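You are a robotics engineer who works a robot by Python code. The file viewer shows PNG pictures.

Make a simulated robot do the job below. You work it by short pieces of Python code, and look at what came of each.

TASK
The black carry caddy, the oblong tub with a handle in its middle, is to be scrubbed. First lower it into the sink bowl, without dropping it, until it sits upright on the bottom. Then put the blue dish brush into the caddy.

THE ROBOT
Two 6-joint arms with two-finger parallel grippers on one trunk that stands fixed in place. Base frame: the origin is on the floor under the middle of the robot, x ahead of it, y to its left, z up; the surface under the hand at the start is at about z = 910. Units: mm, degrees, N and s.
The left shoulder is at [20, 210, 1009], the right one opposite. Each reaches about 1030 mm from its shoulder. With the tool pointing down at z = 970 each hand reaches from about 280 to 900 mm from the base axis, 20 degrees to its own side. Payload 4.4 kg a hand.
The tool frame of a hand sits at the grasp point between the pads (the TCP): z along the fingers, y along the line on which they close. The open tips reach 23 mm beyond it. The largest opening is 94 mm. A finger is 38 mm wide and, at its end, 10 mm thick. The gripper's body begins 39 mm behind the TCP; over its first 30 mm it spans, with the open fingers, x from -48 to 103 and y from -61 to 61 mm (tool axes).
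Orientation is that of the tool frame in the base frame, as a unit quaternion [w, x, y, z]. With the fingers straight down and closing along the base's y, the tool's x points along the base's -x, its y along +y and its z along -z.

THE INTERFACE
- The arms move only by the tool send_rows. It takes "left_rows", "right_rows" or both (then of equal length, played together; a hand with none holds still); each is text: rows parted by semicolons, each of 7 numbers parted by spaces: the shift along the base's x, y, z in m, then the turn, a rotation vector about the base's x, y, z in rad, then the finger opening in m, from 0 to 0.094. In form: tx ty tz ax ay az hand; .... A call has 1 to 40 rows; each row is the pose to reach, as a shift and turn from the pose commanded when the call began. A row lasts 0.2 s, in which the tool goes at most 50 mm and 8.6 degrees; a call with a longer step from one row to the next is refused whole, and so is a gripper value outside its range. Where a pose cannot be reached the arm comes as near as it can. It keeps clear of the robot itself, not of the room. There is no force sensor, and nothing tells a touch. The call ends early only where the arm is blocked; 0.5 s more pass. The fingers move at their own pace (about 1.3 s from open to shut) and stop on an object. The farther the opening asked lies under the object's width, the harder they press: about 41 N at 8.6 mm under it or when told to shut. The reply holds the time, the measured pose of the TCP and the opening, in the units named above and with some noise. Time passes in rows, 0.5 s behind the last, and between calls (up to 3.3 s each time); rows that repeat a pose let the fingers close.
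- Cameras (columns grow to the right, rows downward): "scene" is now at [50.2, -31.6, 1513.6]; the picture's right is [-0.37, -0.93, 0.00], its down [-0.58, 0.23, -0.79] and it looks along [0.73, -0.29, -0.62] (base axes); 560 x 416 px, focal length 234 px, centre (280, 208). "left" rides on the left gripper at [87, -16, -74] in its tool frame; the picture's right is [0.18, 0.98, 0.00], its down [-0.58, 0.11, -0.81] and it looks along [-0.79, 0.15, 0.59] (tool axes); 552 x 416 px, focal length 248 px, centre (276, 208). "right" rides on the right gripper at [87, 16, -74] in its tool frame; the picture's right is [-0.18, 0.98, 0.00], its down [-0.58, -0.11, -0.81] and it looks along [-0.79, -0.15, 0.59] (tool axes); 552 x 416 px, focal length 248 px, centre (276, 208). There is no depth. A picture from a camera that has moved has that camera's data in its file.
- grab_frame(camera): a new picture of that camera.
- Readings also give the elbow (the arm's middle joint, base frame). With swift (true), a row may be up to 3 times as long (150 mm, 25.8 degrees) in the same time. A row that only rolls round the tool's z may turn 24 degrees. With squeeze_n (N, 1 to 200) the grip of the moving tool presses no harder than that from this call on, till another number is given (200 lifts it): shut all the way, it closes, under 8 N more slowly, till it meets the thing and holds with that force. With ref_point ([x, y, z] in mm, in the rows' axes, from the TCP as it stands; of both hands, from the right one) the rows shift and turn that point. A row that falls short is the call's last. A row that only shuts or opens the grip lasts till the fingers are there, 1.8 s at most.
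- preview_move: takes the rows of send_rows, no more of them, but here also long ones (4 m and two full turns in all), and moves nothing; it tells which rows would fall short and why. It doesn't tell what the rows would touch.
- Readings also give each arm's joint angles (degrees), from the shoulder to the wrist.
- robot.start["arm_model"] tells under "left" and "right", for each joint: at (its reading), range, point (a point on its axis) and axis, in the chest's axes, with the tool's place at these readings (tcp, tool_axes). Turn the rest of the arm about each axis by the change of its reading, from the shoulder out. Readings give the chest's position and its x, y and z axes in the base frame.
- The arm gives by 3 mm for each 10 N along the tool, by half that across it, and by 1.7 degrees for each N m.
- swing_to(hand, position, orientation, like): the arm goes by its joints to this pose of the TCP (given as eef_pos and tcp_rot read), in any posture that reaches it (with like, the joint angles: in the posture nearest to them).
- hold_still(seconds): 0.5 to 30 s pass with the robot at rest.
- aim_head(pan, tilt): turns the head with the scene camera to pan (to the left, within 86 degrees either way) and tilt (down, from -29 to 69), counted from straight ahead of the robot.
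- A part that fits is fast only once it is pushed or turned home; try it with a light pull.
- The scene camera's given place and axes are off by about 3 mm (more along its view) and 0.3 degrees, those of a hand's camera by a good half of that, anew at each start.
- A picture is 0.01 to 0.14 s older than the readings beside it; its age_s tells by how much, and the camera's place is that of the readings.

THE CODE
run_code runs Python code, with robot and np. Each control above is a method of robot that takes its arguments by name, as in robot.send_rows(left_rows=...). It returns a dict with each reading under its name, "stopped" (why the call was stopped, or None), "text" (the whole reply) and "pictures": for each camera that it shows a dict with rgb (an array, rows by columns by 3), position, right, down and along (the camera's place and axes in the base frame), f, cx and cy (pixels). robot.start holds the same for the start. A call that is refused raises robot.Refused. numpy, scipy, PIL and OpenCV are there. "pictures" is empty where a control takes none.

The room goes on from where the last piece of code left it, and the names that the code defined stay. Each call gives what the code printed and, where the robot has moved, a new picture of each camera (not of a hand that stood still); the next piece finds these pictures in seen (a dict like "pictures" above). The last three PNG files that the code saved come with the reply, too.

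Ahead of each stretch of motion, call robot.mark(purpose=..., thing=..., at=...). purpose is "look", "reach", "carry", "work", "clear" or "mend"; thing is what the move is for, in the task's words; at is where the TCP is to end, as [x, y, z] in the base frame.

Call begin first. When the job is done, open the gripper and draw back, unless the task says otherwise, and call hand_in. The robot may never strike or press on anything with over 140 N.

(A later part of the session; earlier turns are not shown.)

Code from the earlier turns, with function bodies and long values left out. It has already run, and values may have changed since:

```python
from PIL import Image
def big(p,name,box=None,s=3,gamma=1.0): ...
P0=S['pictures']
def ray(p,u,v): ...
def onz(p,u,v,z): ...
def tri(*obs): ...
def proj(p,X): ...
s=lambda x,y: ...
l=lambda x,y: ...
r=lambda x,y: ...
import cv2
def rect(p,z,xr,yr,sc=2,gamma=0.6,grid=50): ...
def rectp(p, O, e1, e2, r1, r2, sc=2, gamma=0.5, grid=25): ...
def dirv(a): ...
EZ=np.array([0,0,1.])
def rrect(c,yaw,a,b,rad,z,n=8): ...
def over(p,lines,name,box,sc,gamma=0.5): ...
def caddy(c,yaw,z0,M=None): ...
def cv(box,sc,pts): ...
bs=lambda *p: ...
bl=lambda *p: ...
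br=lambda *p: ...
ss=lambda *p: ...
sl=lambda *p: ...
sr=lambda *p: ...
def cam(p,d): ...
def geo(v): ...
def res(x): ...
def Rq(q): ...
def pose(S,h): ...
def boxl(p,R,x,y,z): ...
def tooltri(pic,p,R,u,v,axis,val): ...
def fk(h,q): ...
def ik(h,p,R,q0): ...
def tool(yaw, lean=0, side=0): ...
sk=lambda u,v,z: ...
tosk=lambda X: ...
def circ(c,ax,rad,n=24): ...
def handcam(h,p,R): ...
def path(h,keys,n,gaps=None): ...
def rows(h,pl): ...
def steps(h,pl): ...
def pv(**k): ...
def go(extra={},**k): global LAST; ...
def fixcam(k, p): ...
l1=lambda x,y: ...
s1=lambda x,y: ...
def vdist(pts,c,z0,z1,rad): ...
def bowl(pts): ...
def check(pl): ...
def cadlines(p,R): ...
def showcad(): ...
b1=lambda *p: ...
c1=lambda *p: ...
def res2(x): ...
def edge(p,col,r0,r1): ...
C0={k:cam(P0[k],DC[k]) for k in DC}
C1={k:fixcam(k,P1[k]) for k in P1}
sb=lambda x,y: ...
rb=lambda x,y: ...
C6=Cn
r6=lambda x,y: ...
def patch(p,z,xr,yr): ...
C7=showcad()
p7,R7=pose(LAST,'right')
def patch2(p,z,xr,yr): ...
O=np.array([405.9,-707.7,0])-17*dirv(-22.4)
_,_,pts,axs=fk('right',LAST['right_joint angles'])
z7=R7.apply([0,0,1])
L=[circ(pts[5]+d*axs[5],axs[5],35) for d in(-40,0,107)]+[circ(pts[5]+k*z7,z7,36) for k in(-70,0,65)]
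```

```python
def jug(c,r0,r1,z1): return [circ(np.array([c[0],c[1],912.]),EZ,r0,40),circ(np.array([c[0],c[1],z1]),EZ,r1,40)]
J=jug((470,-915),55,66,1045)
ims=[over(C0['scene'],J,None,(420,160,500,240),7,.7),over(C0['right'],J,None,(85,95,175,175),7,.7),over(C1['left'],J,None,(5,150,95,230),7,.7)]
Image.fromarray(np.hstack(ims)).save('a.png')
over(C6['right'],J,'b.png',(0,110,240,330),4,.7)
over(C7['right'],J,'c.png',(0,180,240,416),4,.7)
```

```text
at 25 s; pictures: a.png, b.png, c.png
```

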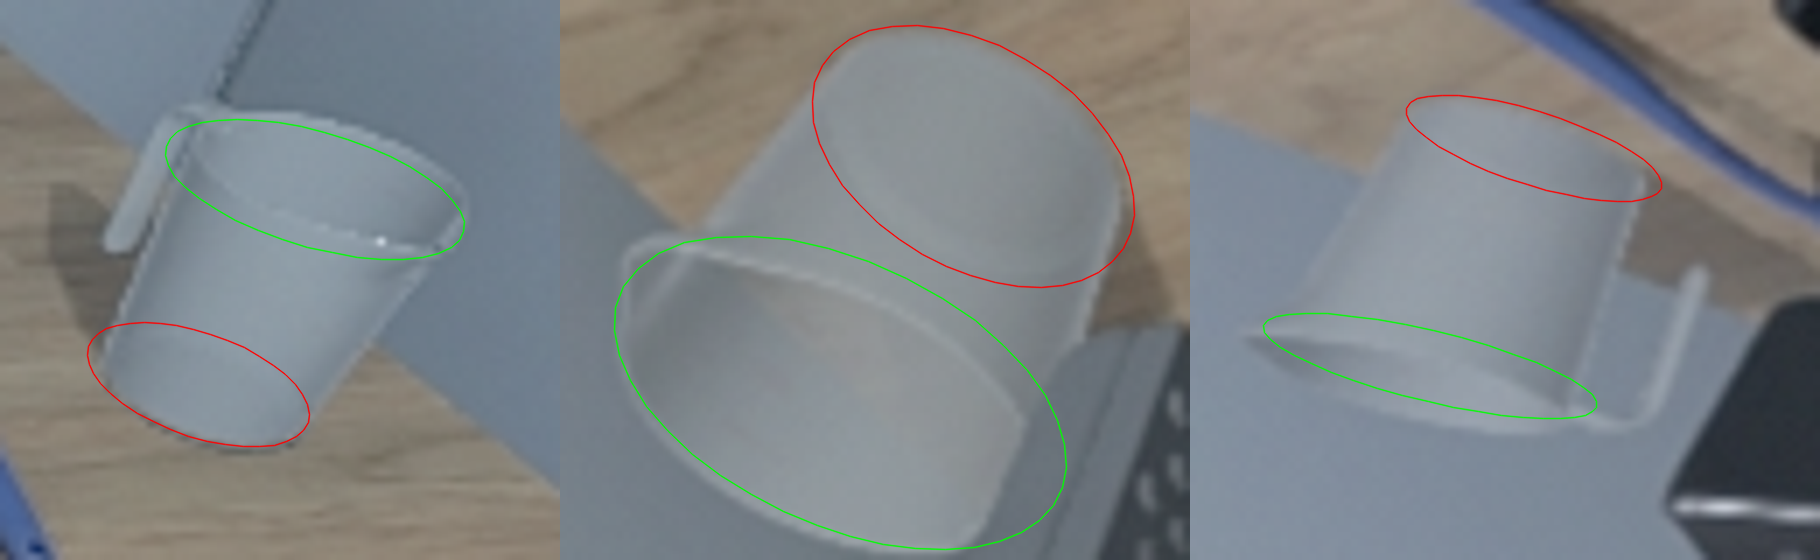

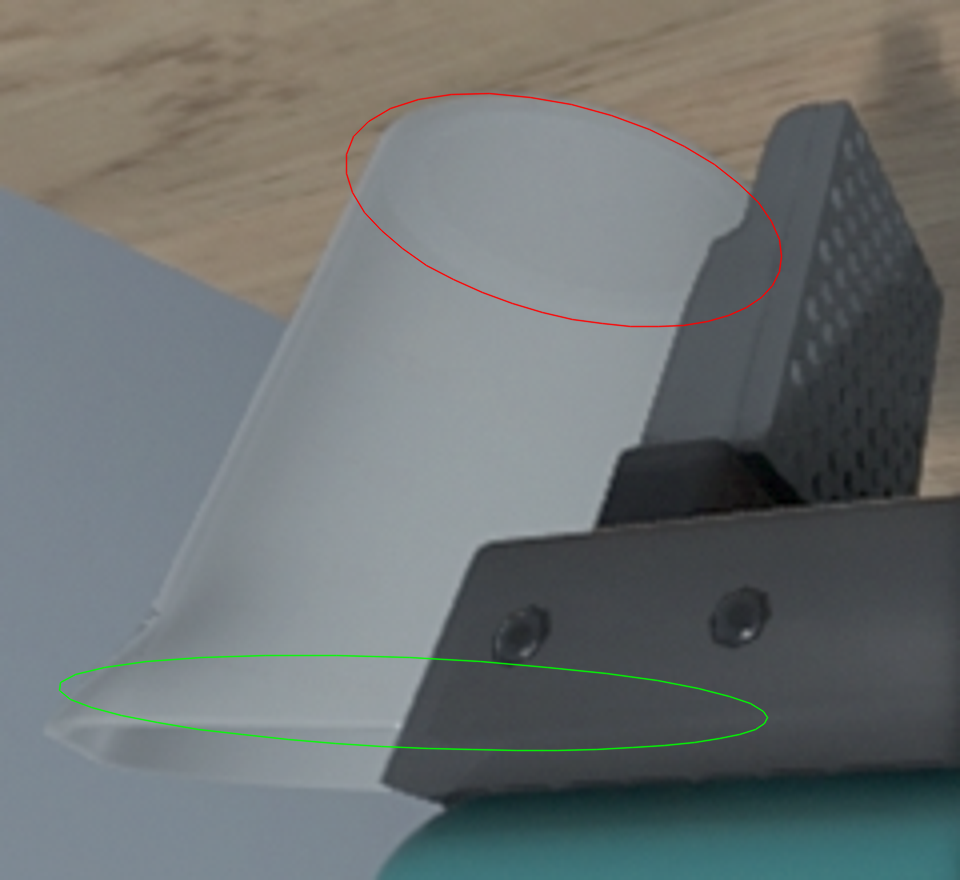

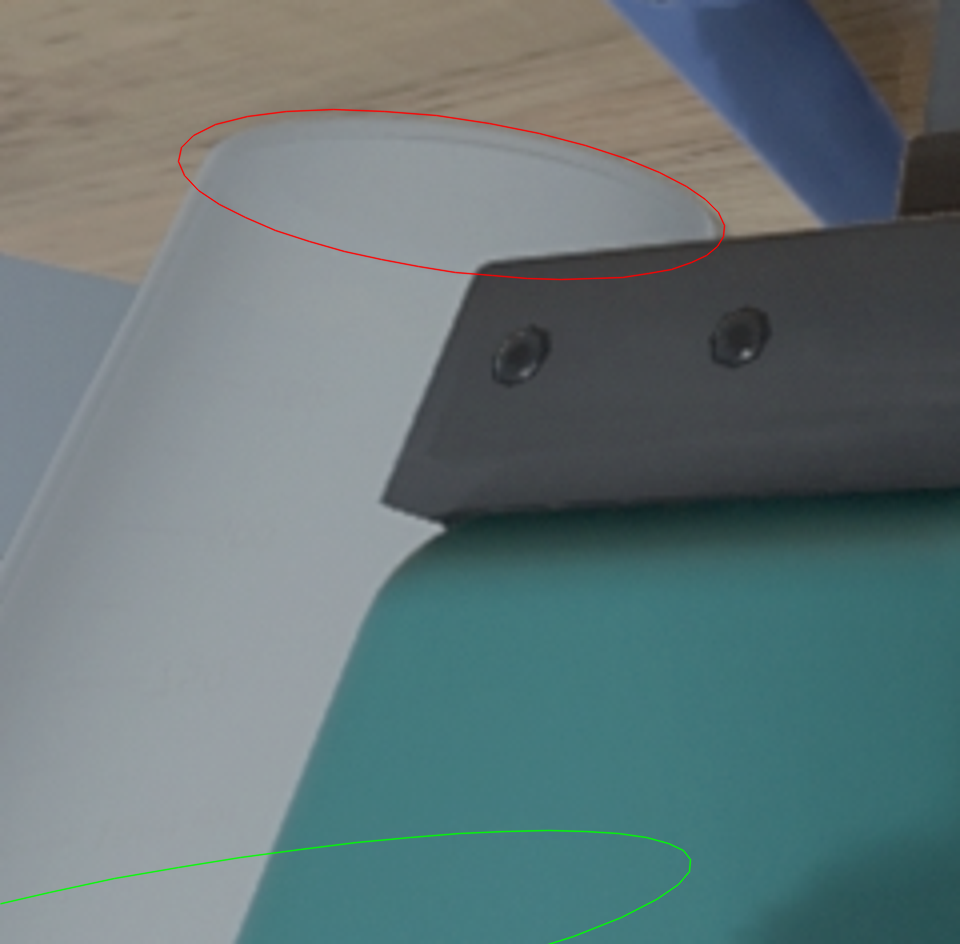

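```python
BY=-25;BEND=np.array([412,-771.5,0.])
RB=tool(BY,0,-15);ZB=RB.apply([0,0,1]);print('fingers point',ZB*100,'right is',dirv(BY-90)*100)
GB=BEND+140*dirv(BY)+EZ*938-6*ZB
JC=np.array([468,-912.])
def jugclear(p,R,gap):
    pts=[[x,y,z] for x in(-31,-15,0,15,31) for y in(-47,47) for z in(-39,-65,-95)]+[[x,y,z] for x in(-19,0,19) for y in(-gap*500-17,gap*500+17) for z in(-39,0,23)]+[[x,y,z] for x in(78,103) for y in(4,28) for z in(-67,-100)]
    pts+=[[42*np.cos(t),42*np.sin(t),z] for t in np.linspace(0,6.28,16) for z in(-110,-140)]
    X=p+R.apply(np.array(pts,float));rad=50+10*np.clip((X[:,2]-912)/144,0,1)
    return np.hypot(np.hypot(*(X[:,:2]-JC).T)-rad,np.maximum(0,X[:,2]-1056)).min()
pm=path('right',[(np.array([452,-726,975.]),tool(-22.5,9,-2)),(GB-80*ZB,RB)],9,[.012,.042])
print([round(jugclear(*x)) for x in pm],[round(jugclear(GB-d*ZB,RB,.042)) for d in(60,40,20,0)],GB)
pv(right=pm)
```

```text
fingers point [-10.9 -23.5 -96.6] right is [-42.3 -90.6   0. ]
[81, 78, 74, 66, 56, 47, 40, 30, 27] [23, 20, 16, 12] [ 539.5 -829.3  943.8]
right (np.float64(29.713889262766074), np.float64(3.2419835339454375))
every row is in reach
at 25 s; pictures: scene
```

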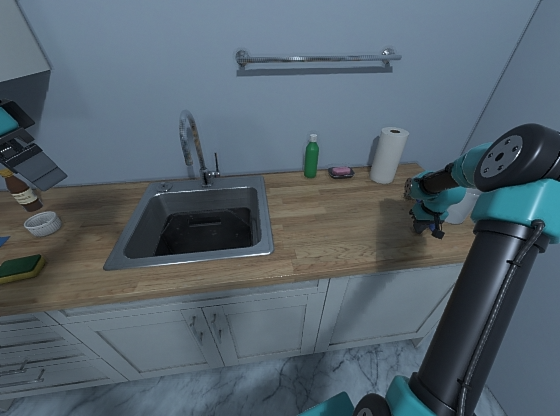

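```python
robot.mark(purpose='mend',thing='blue dish brush',at=[round(float(x),1) for x in GB])
go(right=pm)
C8=showcad()
prof=lambda E,y:[E+s_*dirv(y)+EZ*z for s_,z in[(5,919),(50,921),(85,925),(115,932),(145,939),(175,944),(217,943)]]
cross=[GB+6*ZB+RB.apply([0,25,0]),GB+6*ZB-RB.apply([0,25,0])]
over(C8['right'],[prof(BEND,BY),cross],'a.png',(100,0,430,240),4,0.6)
over(C8['left'],[prof(BEND,BY),cross],'b.png',(10,125,120,225),9,0.6)
over(C8['scene'],[prof(BEND,BY),cross],'c.png',(380,160,480,250),9,0.6)
```

```text
t: 27.3
left_eef_pos: [510.3, 220.1, 1332.4]
left_tcp_rot: [0.103, 0.435, 0.893, -0.048]
left_finger_gap: 94.1
left_joint angles: [-24.0, 7.8, 0.0, 87.3, -12.3, 81.4, -27.9]
left_elbow: [113.9, 327.4, 1449.1]
right_eef_pos: [547.5, -809.8, 1021.7]
right_tcp_rot: [-0.028, 0.214, 0.968, -0.127]
right_finger_gap: 44.4
right_joint angles: [35.4, 40.7, 0.0, 55.8, -32.8, 71.0, -1.9]
right_elbow: [293.8, -507.3, 1247.6]
right joints allow a turn about the tool's z of: [170.0, -170.0]
chest position: [-0.8, -0.5, 1008.8]
chest axes: [[1.0, 0.0, 0.0], [0.0, 1.0, 0.0], [0.0, 0.0, 1.0]]
head pan, tilt: [-21.6, 38.2]
stopped None
right error [-0.8  0.7  0.6] [ 0.  -0.   0.1]
at 27 s; pictures: scene, right, a.png, b.png, c.png
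```

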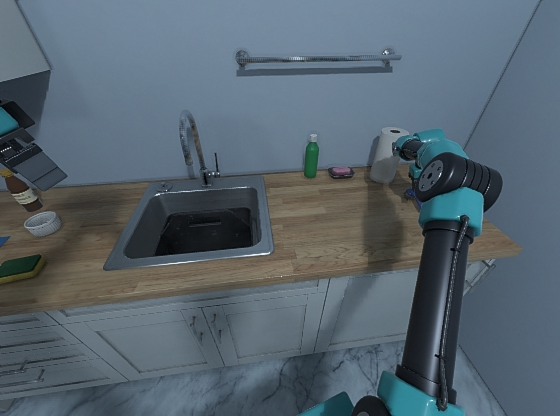

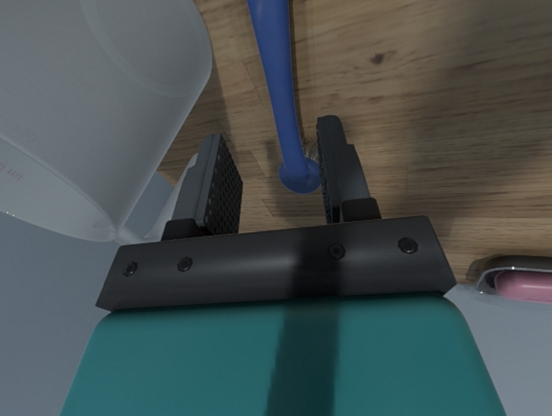

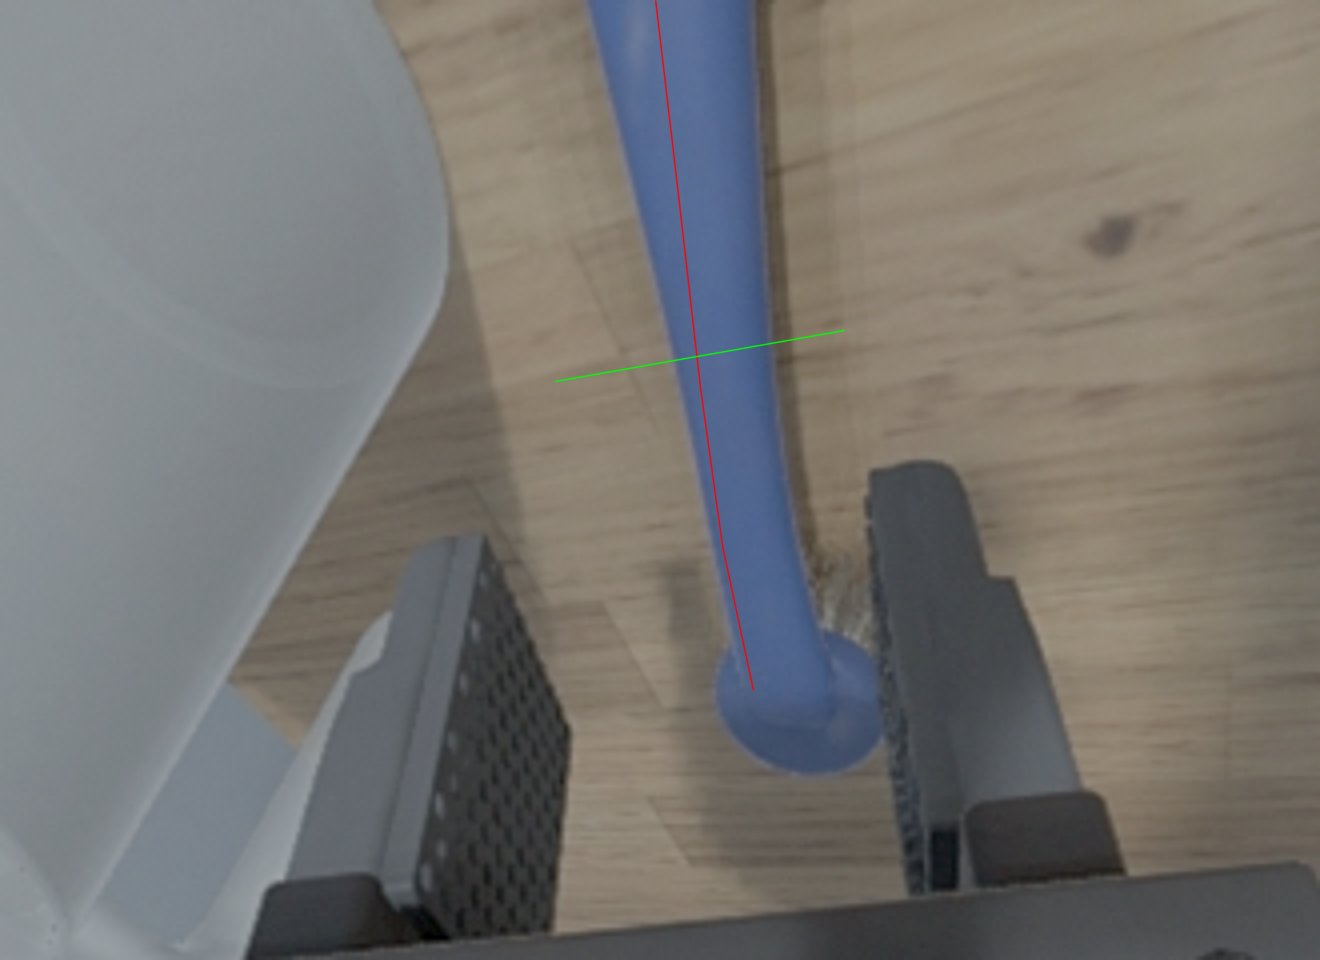

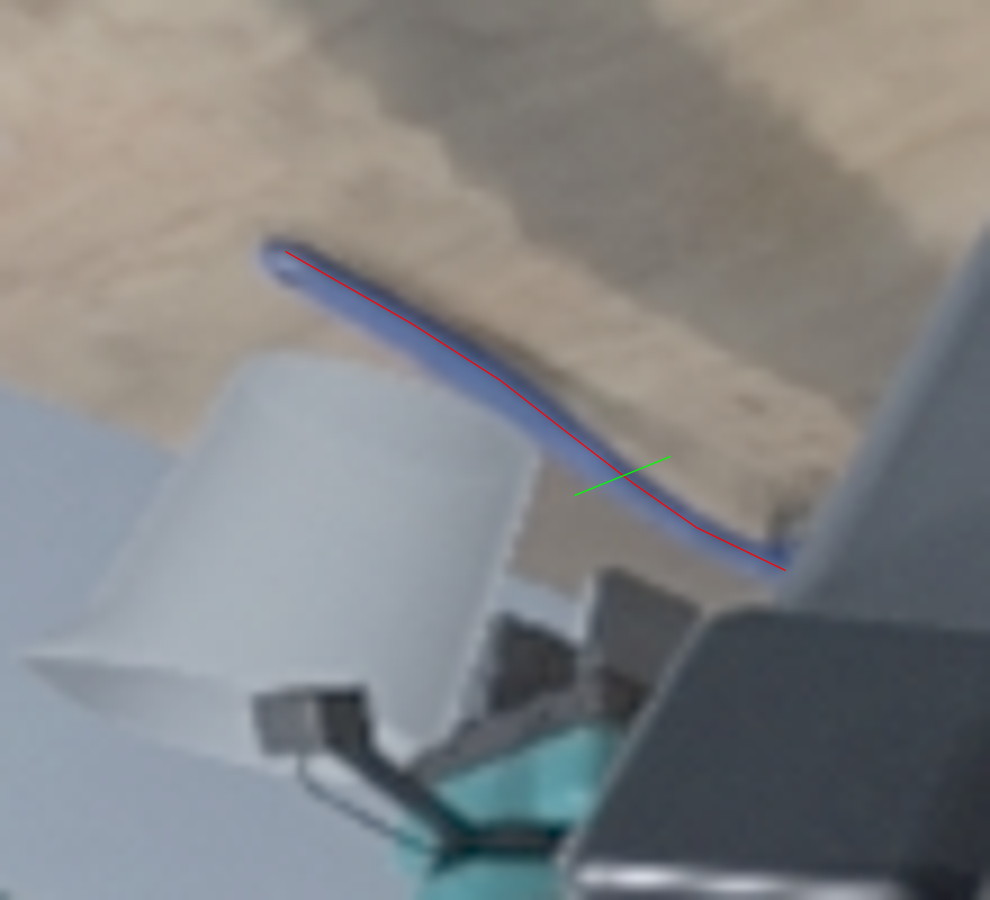

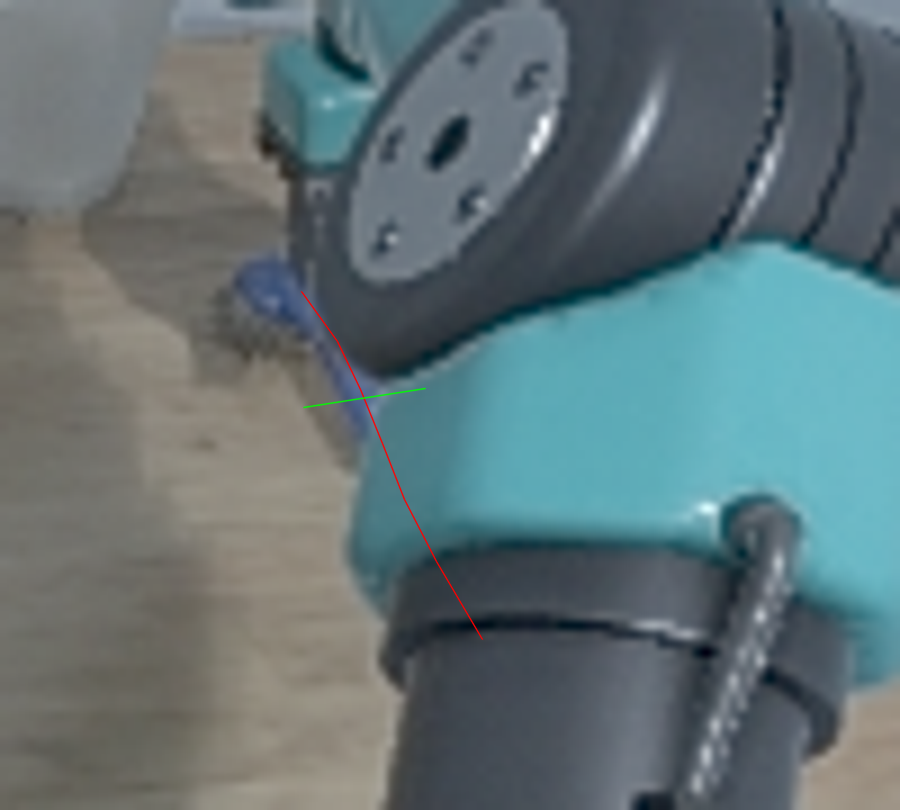

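```python
r8=lambda x,y:(C8['right'],100+x/4,y/4)
A=onz(*r8(671,3),927);B=onz(*r8(724,350),939);Cc=onz(*r8(770,590),945);H=onz(*r8(800,700),939)
print(A,B,Cc,H,np.degrees(np.arctan2(*(Cc-A)[[1,0]])),np.linalg.norm(onz(*r8(675,360),939)-onz(*r8(772,343),939)))
BY=float(np.round(np.degrees(np.arctan2(*(H-A)[[1,0]])),1));print(BY)
RB=tool(BY,0,-15);ZB=RB.apply([0,0,1])
GB=B-6*ZB
print(GB,[round(jugclear(GB-d*ZB,RB,.042)) for d in(60,40,20,0)])
print('lowest finger corner',min((GB+RB.apply([x,y,23]))[2] for x in(-15,15) for y in(-31,31)))
```

```text
[ 499.1 -809.8  927. ] [ 539.8 -825.1  939. ] [ 583.1 -841.9  945. ] [ 618.5 -857.5  939. ] -20.859112369082347 17.48792605235939
-21.7
[ 540.3 -823.7  944.8] [28, 24, 20, 17]
lowest finger corner 914.5558705549078
at 27 s; pictures: none, as the robot has not moved
```

```python
BY=-21.2;RB=tool(BY,0,-15);ZB=RB.apply([0,0,1]);GB=np.array([540.1,-824.3,944.0])
robot.mark(purpose='mend',thing='blue dish brush',at=[round(float(x),1) for x in GB])
pl=path('right',[(GB-35*ZB,RB),(GB,RB)],7,[.04,.036])+[(GB,RB,0.0)]
go(right=pl,extra=dict(squeeze_n=18))
```

```text
t: 30.4
left_eef_pos: [510.3, 220.2, 1332.4]
left_tcp_rot: [0.103, 0.435, 0.893, -0.048]
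left_finger_gap: 94.1
left_joint angles: [-24.0, 7.8, 0.0, 87.3, -12.3, 81.4, -27.9]
left_elbow: [113.9, 327.4, 1449.1]
right_eef_pos: [540.8, -823.6, 944.0]
right_tcp_rot: [-0.026, 0.184, 0.974, -0.129]
right_finger_gap: 18.8
right_joint angles: [38.4, 43.8, 0.0, 60.5, -34.1, 62.2, -3.4]
right_elbow: [294.8, -520.9, 1225.1]
right joints allow a turn about the tool's z of: [170.0, -160.0]
chest position: [-0.8, -0.5, 1008.8]
chest axes: [[1.0, 0.0, 0.0], [0.0, 1.0, 0.0], [0.0, 0.0, 1.0]]
head pan, tilt: [-21.6, 38.2]
stopped None
right error [0.7 0.7 0. ] [-0.   0.2 -0.2]
at 30 s; pictures: scene, right
```

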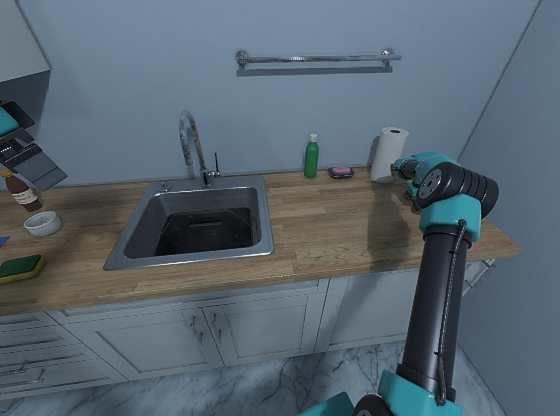

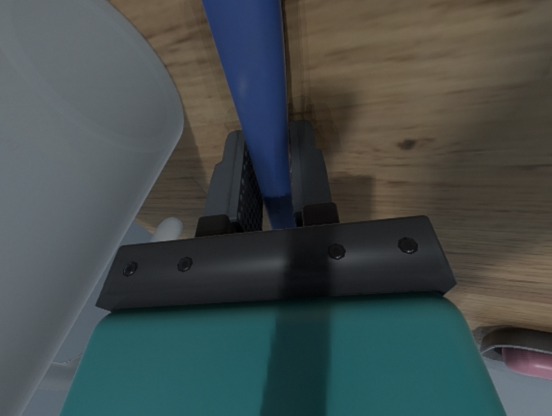

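```python
P9=dict(seen);pgb,Rgb=pose(LAST,'right')
robot.mark(purpose='carry',thing='blue dish brush',at=[round(float(x),1) for x in sk(-75,5,790)])
go(right=path('right',[(GB-75*ZB,RB)],5))
C10=showcad()
E9=np.array([539.8,-825.1,0])-140*dirv(BY)
brush0=np.array([E9+s_*dirv(BY)+EZ*z for s_,z in[(0,919),(50,921),(85,925),(115,932),(145,939),(175,944),(205,945),(226,940)]])
head0=np.array(circ(E9+226*dirv(BY)+EZ*938,EZ,21));foot0=np.array(circ(E9+222*dirv(BY)+EZ*911,EZ,22))
def brushlines(p,R): return [p+R.apply(Rgb.inv().apply(x-pgb)) for x in(brush0,head0,foot0)]
L=brushlines(*pose(LAST,'right'))
over(C10['left'],L,'b.png',(10,125,120,235),9,0.6)
over(C10['scene'],L,'c.png',(380,140,480,240),9,0.6)
```

```text
t: 31.8
left_eef_pos: [510.3, 220.1, 1332.4]
left_tcp_rot: [0.103, 0.435, 0.893, -0.048]
left_finger_gap: 94.1
left_joint angles: [-24.0, 7.8, 0.0, 87.3, -12.3, 81.4, -27.9]
left_elbow: [113.9, 327.4, 1449.1]
right_eef_pos: [547.4, -806.0, 1015.8]
right_tcp_rot: [-0.026, 0.184, 0.974, -0.129]
right_finger_gap: 19.0
right_joint angles: [35.4, 39.9, 0.0, 58.4, -33.1, 68.8, -4.3]
right_elbow: [291.6, -506.0, 1253.3]
right joints allow a turn about the tool's z of: [170.0, -160.0]
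chest position: [-0.8, -0.5, 1008.8]
chest axes: [[1.0, 0.0, 0.0], [0.0, 1.0, 0.0], [0.0, 0.0, 1.0]]
head pan, tilt: [-21.6, 38.2]
stopped None
right error [ 0.3  0.2 -0.6] [-0.   0.2 -0.2]
at 32 s; pictures: scene, right, b.png, c.png
```

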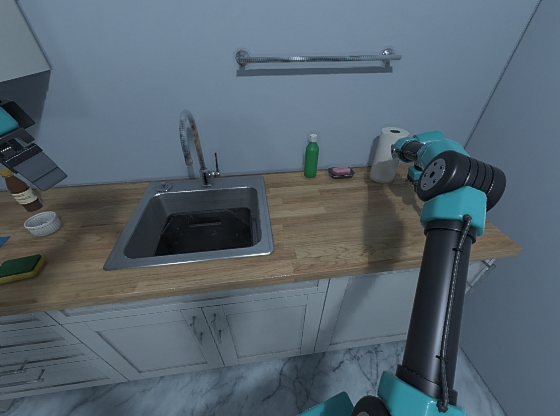

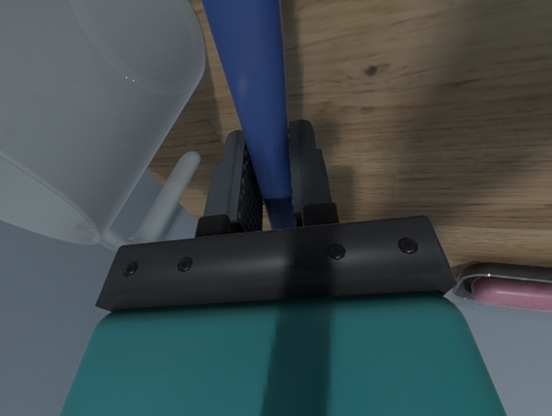

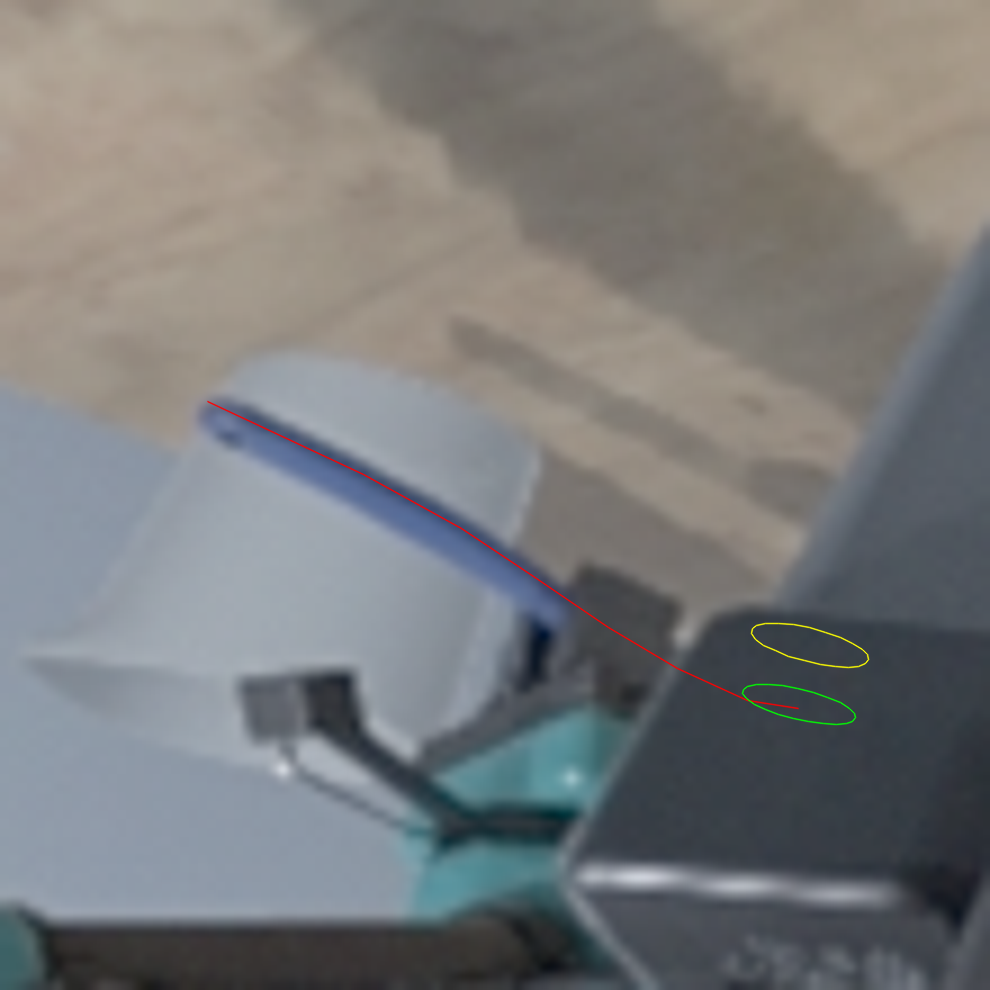

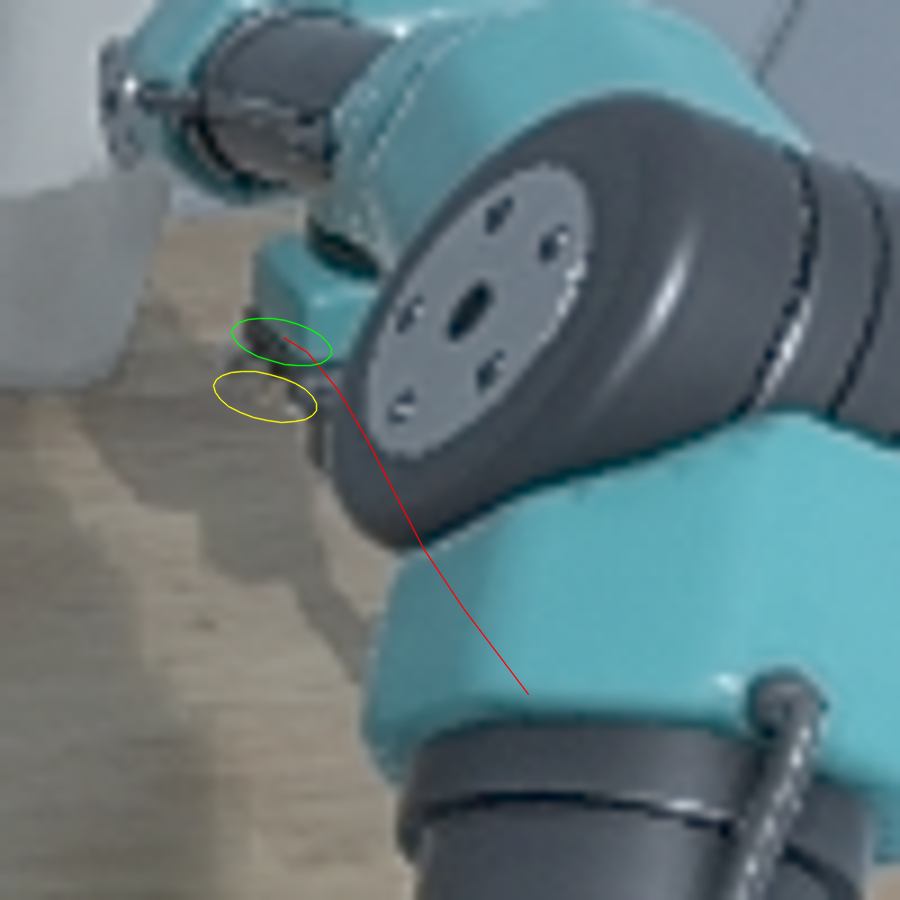

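```python
RP=tool(76.3,0,-3)
def armpts(q):
    tp,R,pts,axs=fk('right',q);z=R.apply([0,0,1])
    w=[x for d,rr in((-42,35),(0,38),(50,38),(95,36),(107,27)) for x in circ(pts[5]+d*axs[5],axs[5],rr)]
    w+=[x for k in(20,45,75) for x in circ(pts[5]+k*z,z,39)]
    fa=pts[4]-pts[5]-70*axs[5];fa/=np.linalg.norm(fa)
    w+=[x for k in(30,60,100,150,200) for x in circ(pts[5]+70*axs[5]+k*fa,fa,40)]
    return np.array(w)
def handpts(p,R,gap):
    pts=[[x,y,z] for x in(-31,31) for y in(-47,47) for z in np.linspace(-40,-95,8)]+[[x,y,z] for x in(-19,19) for y in(-gap*500-17,gap*500+17) for z in(-39,0,23)]+[[x,y,z] for x in(78,103) for y in(4,28) for z in(-67,-100)]
    return p+R.apply(np.array(pts,float))
def incaddy(X):
    q=np.array([tosk(x) for x in X]);out={}
    m=q[:,2]<950
    if m.any(): out['divider']=round((-20.5-q[m,0]).min())
    m=q[:,2]<857
    if m.any():
        t=(856-q[m,2])/114;out['front']=round((q[m,0]-(-136.5+17*t)).min());out['right']=round((q[m,1]-(-16-171+15*t)).min());out['left']=round(((-16+171-15*t)-q[m,1]).min())
    out['floor']=round(q[:,2].min()-742.5)
    out['sinkrim']=round(np.hypot(np.maximum(0,q[:,0]+184),np.maximum(0,q[:,2]-914)).min())
    return out
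pc=path('right',[(np.array([562,-690,1050.]),tool(-12,0,-12)),(np.array([630,-350,1070.]),tool(35,0,-6)),(sk(-92,-45,1045),tool(72,0,-3)),(sk(-84,3,995),RP)],26)
q=LAST['right_joint angles']
for p,R,g in pc:
    q,e=ik('right',p,R,q);B_=np.vstack(brushlines(p,R));A_=np.vstack([armpts(q),handpts(p,R,.02),B_])
    print(p,'jug %.0f %.0f spout %.0f low %.0f'%(vdist(B_,np.r_[JC,0],910,1056,60)-12,vdist(A_,np.r_[JC,0],910,1056,60),vdist(A_,sk(46,2,0),1112,1300,15),B_[:,2].min()),q[[4,5,6]],round(e,1))
for u_,z_ in((-82,900),(-78,850),(-76,810),(-75,790),(-75,783)):
    p=sk(u_,5,z_);q,e=ik('right',p,RP,q)
    print(u_,z_,'hand',incaddy(handpts(p,RP,.036)),'\n    arm',incaddy(armpts(q)),'\n    brush',incaddy(np.vstack(brushlines(p,RP))))
pv(right=pc)
```

```text
[ 547.7 -800.9 1018.3] jug 59 39 spout 675 low 985 [-33.1  68.3  -4.2] 0.0
[ 549.5 -785.4 1023.7] jug 73 54 spout 665 low 991 [-33.1  67.5  -3.6] 0.0
[ 552.4 -760.9 1032.3] jug 96 78 spout 647 low 999 [-33.1  66.5  -3. ] 0.0
[ 556.5 -728.8 1042.3] jug 127 109 spout 619 low 1009 [-33.   65.4  -2.4] 0.0
[ 561.8 -691.2 1049.9] jug 163 145 spout 585 low 1016 [-33.   64.1  -2. ] 0.0
[ 568.3 -650.5 1054.1] jug 200 183 spout 549 low 1020 [-33.   62.8  -2.1] 0.0
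[ 575.5 -609.1 1058. ] jug 235 221 spout 513 low 1023 [-32.9  61.6  -3.2] 0.0
[ 583.3 -567.9 1061.4] jug 265 260 spout 478 low 1026 [-32.7  60.7  -4.9] 0.0
[ 591.5 -527.  1064.2] jug 291 300 spout 444 low 1029 [-32.4  59.9  -7. ] 0.0
[ 600.  -486.1 1066.6] jug 317 329 spout 412 low 1031 [-31.9  59.4  -9.5] 0.0
[ 608.9 -445.2 1068.3] jug 344 356 spout 381 low 1032 [-31.3  58.9 -12. ] 0.0
[ 618.  -404.1 1069.5] jug 372 384 spout 351 low 1033 [-30.7  58.6 -14.5] 0.0
[ 627.2 -362.7 1070. ] jug 403 415 spout 316 low 1034 [-30.   58.5 -16.6] 0.0
[ 636.5 -320.5 1069.8] jug 437 449 spout 272 low 1034 [-29.3  58.5 -18.4] 0.0
[ 646.3 -276.4 1069. ] jug 473 485 spout 228 low 1033 [-28.4  58.8 -20.4] 0.0
[ 656.3 -231.4 1067.5] jug 512 524 spout 188 low 1031 [-27.4  59.4 -22.6] 0.0
[ 666.7 -186.3 1065.1] jug 552 564 spout 153 low 1029 [-26.3  60.2 -25.1] 0.0
[ 677.3 -142.4 1061.9] jug 593 605 spout 128 low 1025 [-25.2  61.2 -27.7] 0.0
[ 687.9 -101.6 1057.9] jug 631 643 spout 116 low 1021 [-24.2  62.4 -30.3] 0.0
[ 698.   -65.6 1053.3] jug 667 679 spout 103 low 1016 [-23.3  63.7 -32.8] 0.0
[ 707.3  -35.6 1048.3] jug 697 709 spout 85 low 1011 [-22.6  64.9 -34.9] 0.0
[ 715.5  -12.1 1042.2] jug 721 733 spout 78 low 1005 [-22.1  65.8 -36.7] 0.0
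[ 722.5    4.9 1025.4] jug 739 751 spout 76 low 988 [-22.   65.3 -37.7] 0.0
[ 727.8   16.6 1008.5] jug 752 764 spout 72 low 972 [-22.1  64.5 -38.3] 0.0
[731.   23.5 998.2] jug 759 771 spout 70 low 961 [-22.2  64.  -38.7] 0.0
[732.1  25.8 995. ] jug 762 774 spout 70 low 958 [-22.2  63.9 -38.8] 0.0
-82 900 hand {'divider': 17, 'floor': 133, 'sinkrim': 58} 
    arm {'floor': 257, 'sinkrim': 103} 
    brush {'divider': 41, 'floor': 121, 'sinkrim': 75}
-78 850 hand {'divider': 13, 'front': 20, 'right': 169, 'left': 127, 'floor': 83, 'sinkrim': 56} 
    arm {'divider': 100, 'floor': 207, 'sinkrim': 71} 
    brush {'divider': 37, 'front': 27, 'right': 48, 'left': 41, 'floor': 71, 'sinkrim': 79}
-76 810 hand {'divider': 11, 'front': 10, 'right': 160, 'left': 118, 'floor': 43, 'sinkrim': 56} 
    arm {'divider': 22, 'floor': 167, 'sinkrim': 38} 
    brush {'divider': 35, 'front': 23, 'right': 42, 'left': 36, 'floor': 31, 'sinkrim': 81}
-75 790 hand {'divider': 10, 'front': 8, 'right': 89, 'left': 115, 'floor': 23, 'sinkrim': 57} 
    arm {'divider': 14, 'floor': 147, 'sinkrim': 22} 
    brush {'divider': 34, 'front': 21, 'right': 40, 'left': 33, 'floor': 11, 'sinkrim': 82}
-75 783 hand {'divider': 10, 'front': 7, 'right': 88, 'left': 114, 'floor': 16, 'sinkrim': 57} 
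    arm {'divider': 11, 'floor': 140, 'sinkrim': 16} 
    brush {'divider': 34, 'front': 20, 'right': 39, 'left': 32, 'floor': 4, 'sinkrim': 82}
right (np.float64(46.32538533916499), np.float64(6.306048682078917))
every row is in reach
at 32 s; pictures: scene
```

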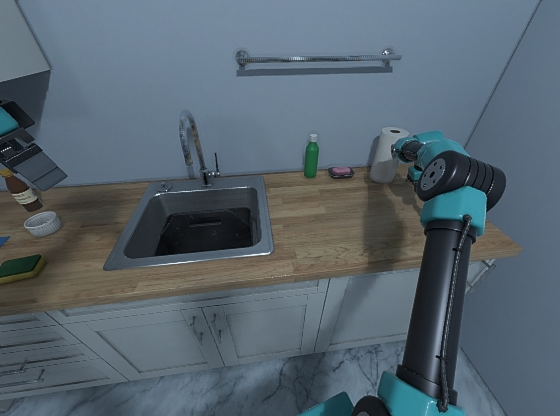

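```python
pc=path('right',[(np.array([562,-690,1050.]),tool(-12,0,-12)),(np.array([630,-350,1070.]),tool(35,0,-6)),(sk(-92,-45,1035),tool(72,0,-3)),(sk(-84,3,960),RP)],29)
print(steps('right',pc))
go(right=pc)
P11={k:robot.grab_frame(camera=k)['pictures'][k] for k in('scene','left','right')};C11={k:fixcam(k,P11[k]) for k in P11}
CAD=dict(a=179,b=130,r=30,h=117,ht=210,fl=93,t=6,ab=160,bb=111)
CL=caddy(sk(-14.5,-16,0),76.3,739)
L=brushlines(*pose(LAST,'right'))
over(C11['right'],CL,'a.png',(0,0,552,260),2,0.45)
over(C11['left'],CL+L,'b.png',(170,0,420,200),5,0.5)
over(C11['scene'],CL+L,'c.png',(130,140,290,280),6,0.5)
```

```text
(np.float64(43.96722705489207), np.float64(5.779035136538902))
t: 38.1
left_eef_pos: [510.3, 220.2, 1332.4]
left_tcp_rot: [0.103, 0.435, 0.893, -0.048]
left_finger_gap: 94.1
left_joint angles: [-24.0, 7.8, 0.0, 87.3, -12.3, 81.4, -27.9]
left_elbow: [113.9, 327.4, 1449.1]
right_eef_pos: [732.5, 26.0, 960.2]
right_tcp_rot: [0.013, -0.618, 0.786, -0.02]
right_finger_gap: 19.0
right_joint angles: [-25.7, 57.8, 0.0, 70.6, -23.0, 60.6, -38.0]
right_elbow: [396.1, -115.0, 1273.7]
right joints allow a turn about the tool's z of: [210.0, -130.0]
chest position: [-0.8, -0.5, 1008.8]
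chest axes: [[1.0, 0.0, 0.0], [0.0, 1.0, 0.0], [0.0, 0.0, 1.0]]
head pan, tilt: [-21.6, 38.2]
stopped None
right error [0.4 0.2 0.2] [-0.2  0.3  0. ]
at 38 s; pictures: scene, right, a.png, b.png, c.png
```

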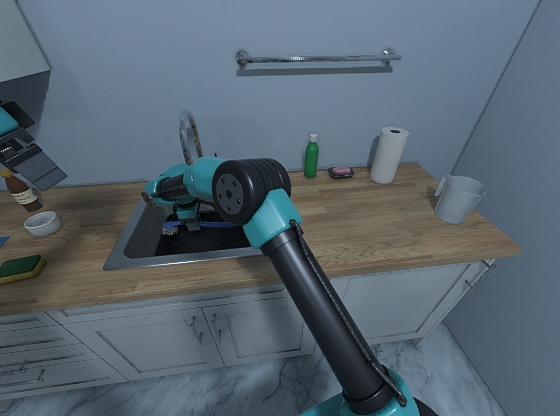

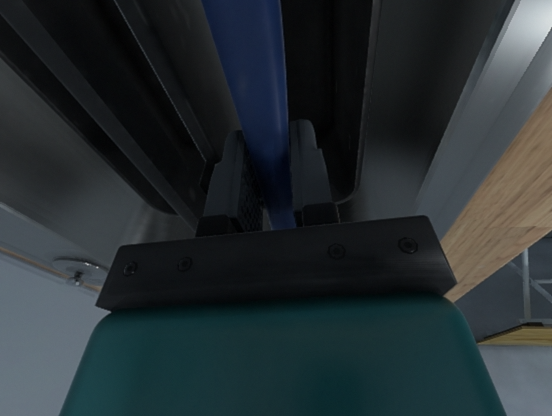

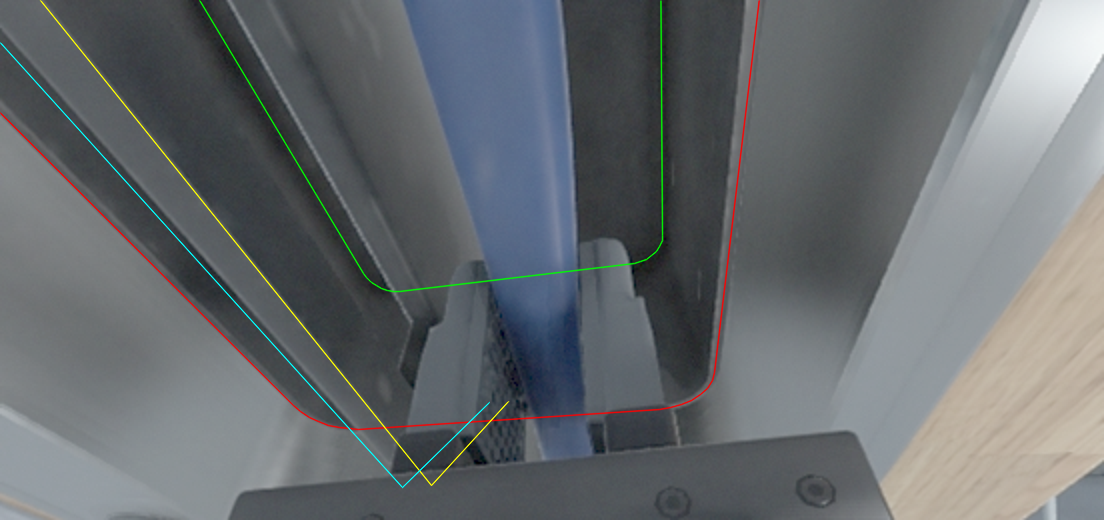

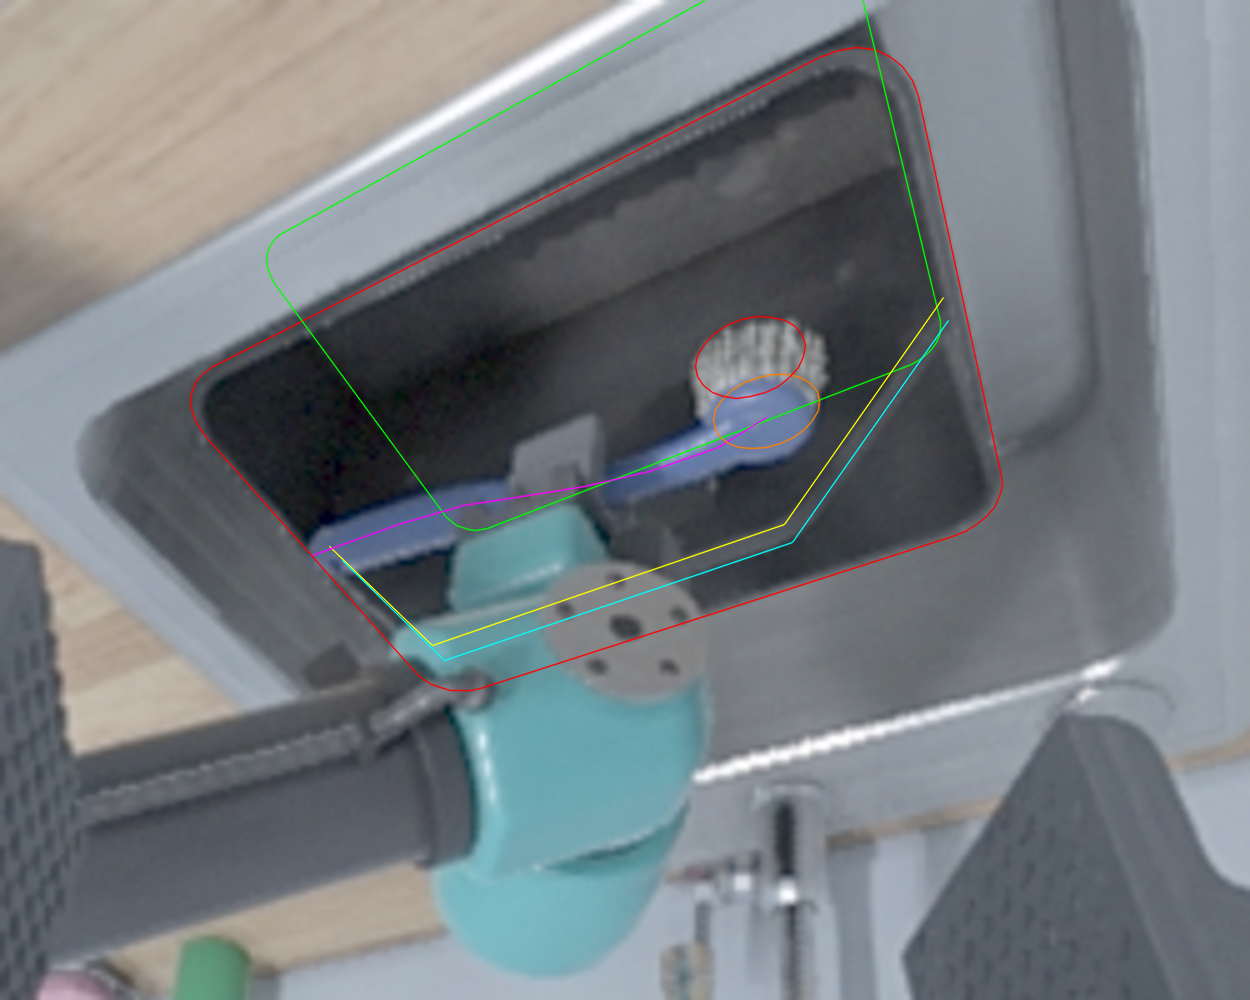

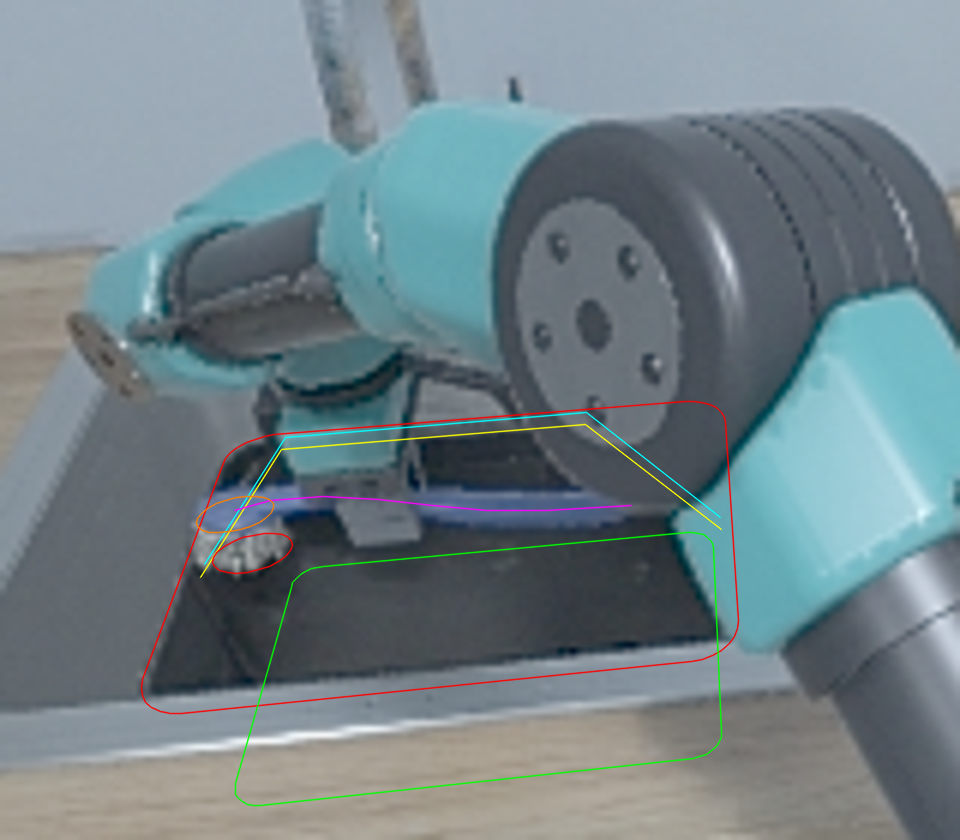

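```python
PL=sk(-76,0,783)
robot.mark(purpose='carry',thing='blue dish brush',at=[round(float(x),1) for x in PL])
pd=path('right',[(sk(-80,1,870),RP),(PL,RP)],12);pv(right=pd)
go(right=pd)
C12=showcad();L=brushlines(*pose(LAST,'right'))
over(C12['right'],CL,'a.png',(0,0,552,260),2,0.45)
over(C12['left'],CL+L,'b.png',(170,0,420,200),5,0.5)
over(C12['scene'],CL+L,'c.png',(130,140,290,280),6,0.5)
```

```text
right (np.float64(18.884975904804897), np.float64(1.9089540109643337e-14))
every row is in reach
t: 40.8
left_eef_pos: [510.3, 220.2, 1332.4]
left_tcp_rot: [0.103, 0.435, 0.893, -0.048]
left_finger_gap: 94.1
left_joint angles: [-24.0, 7.8, 0.0, 87.3, -12.3, 81.4, -27.9]
left_elbow: [113.9, 327.4, 1449.1]
right_eef_pos: [740.0, 21.4, 782.0]
right_tcp_rot: [0.013, -0.618, 0.786, -0.02]
right_finger_gap: 19.0
right_joint angles: [-20.7, 69.8, 0.0, 73.0, -29.0, 46.1, -34.2]
right_elbow: [445.3, -104.3, 1180.8]
right joints allow a turn about the tool's z of: [200.0, -130.0]
chest position: [-0.8, -0.5, 1008.8]
chest axes: [[1.0, 0.0, 0.0], [0.0, 1.0, 0.0], [0.0, 0.0, 1.0]]
head pan, tilt: [-21.6, 38.2]
stopped None
right error [ 0.8  0.4 -1. ] [-0.2  0.3  0. ]
at 41 s; pictures: scene, right, a.png, b.png, c.png
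```

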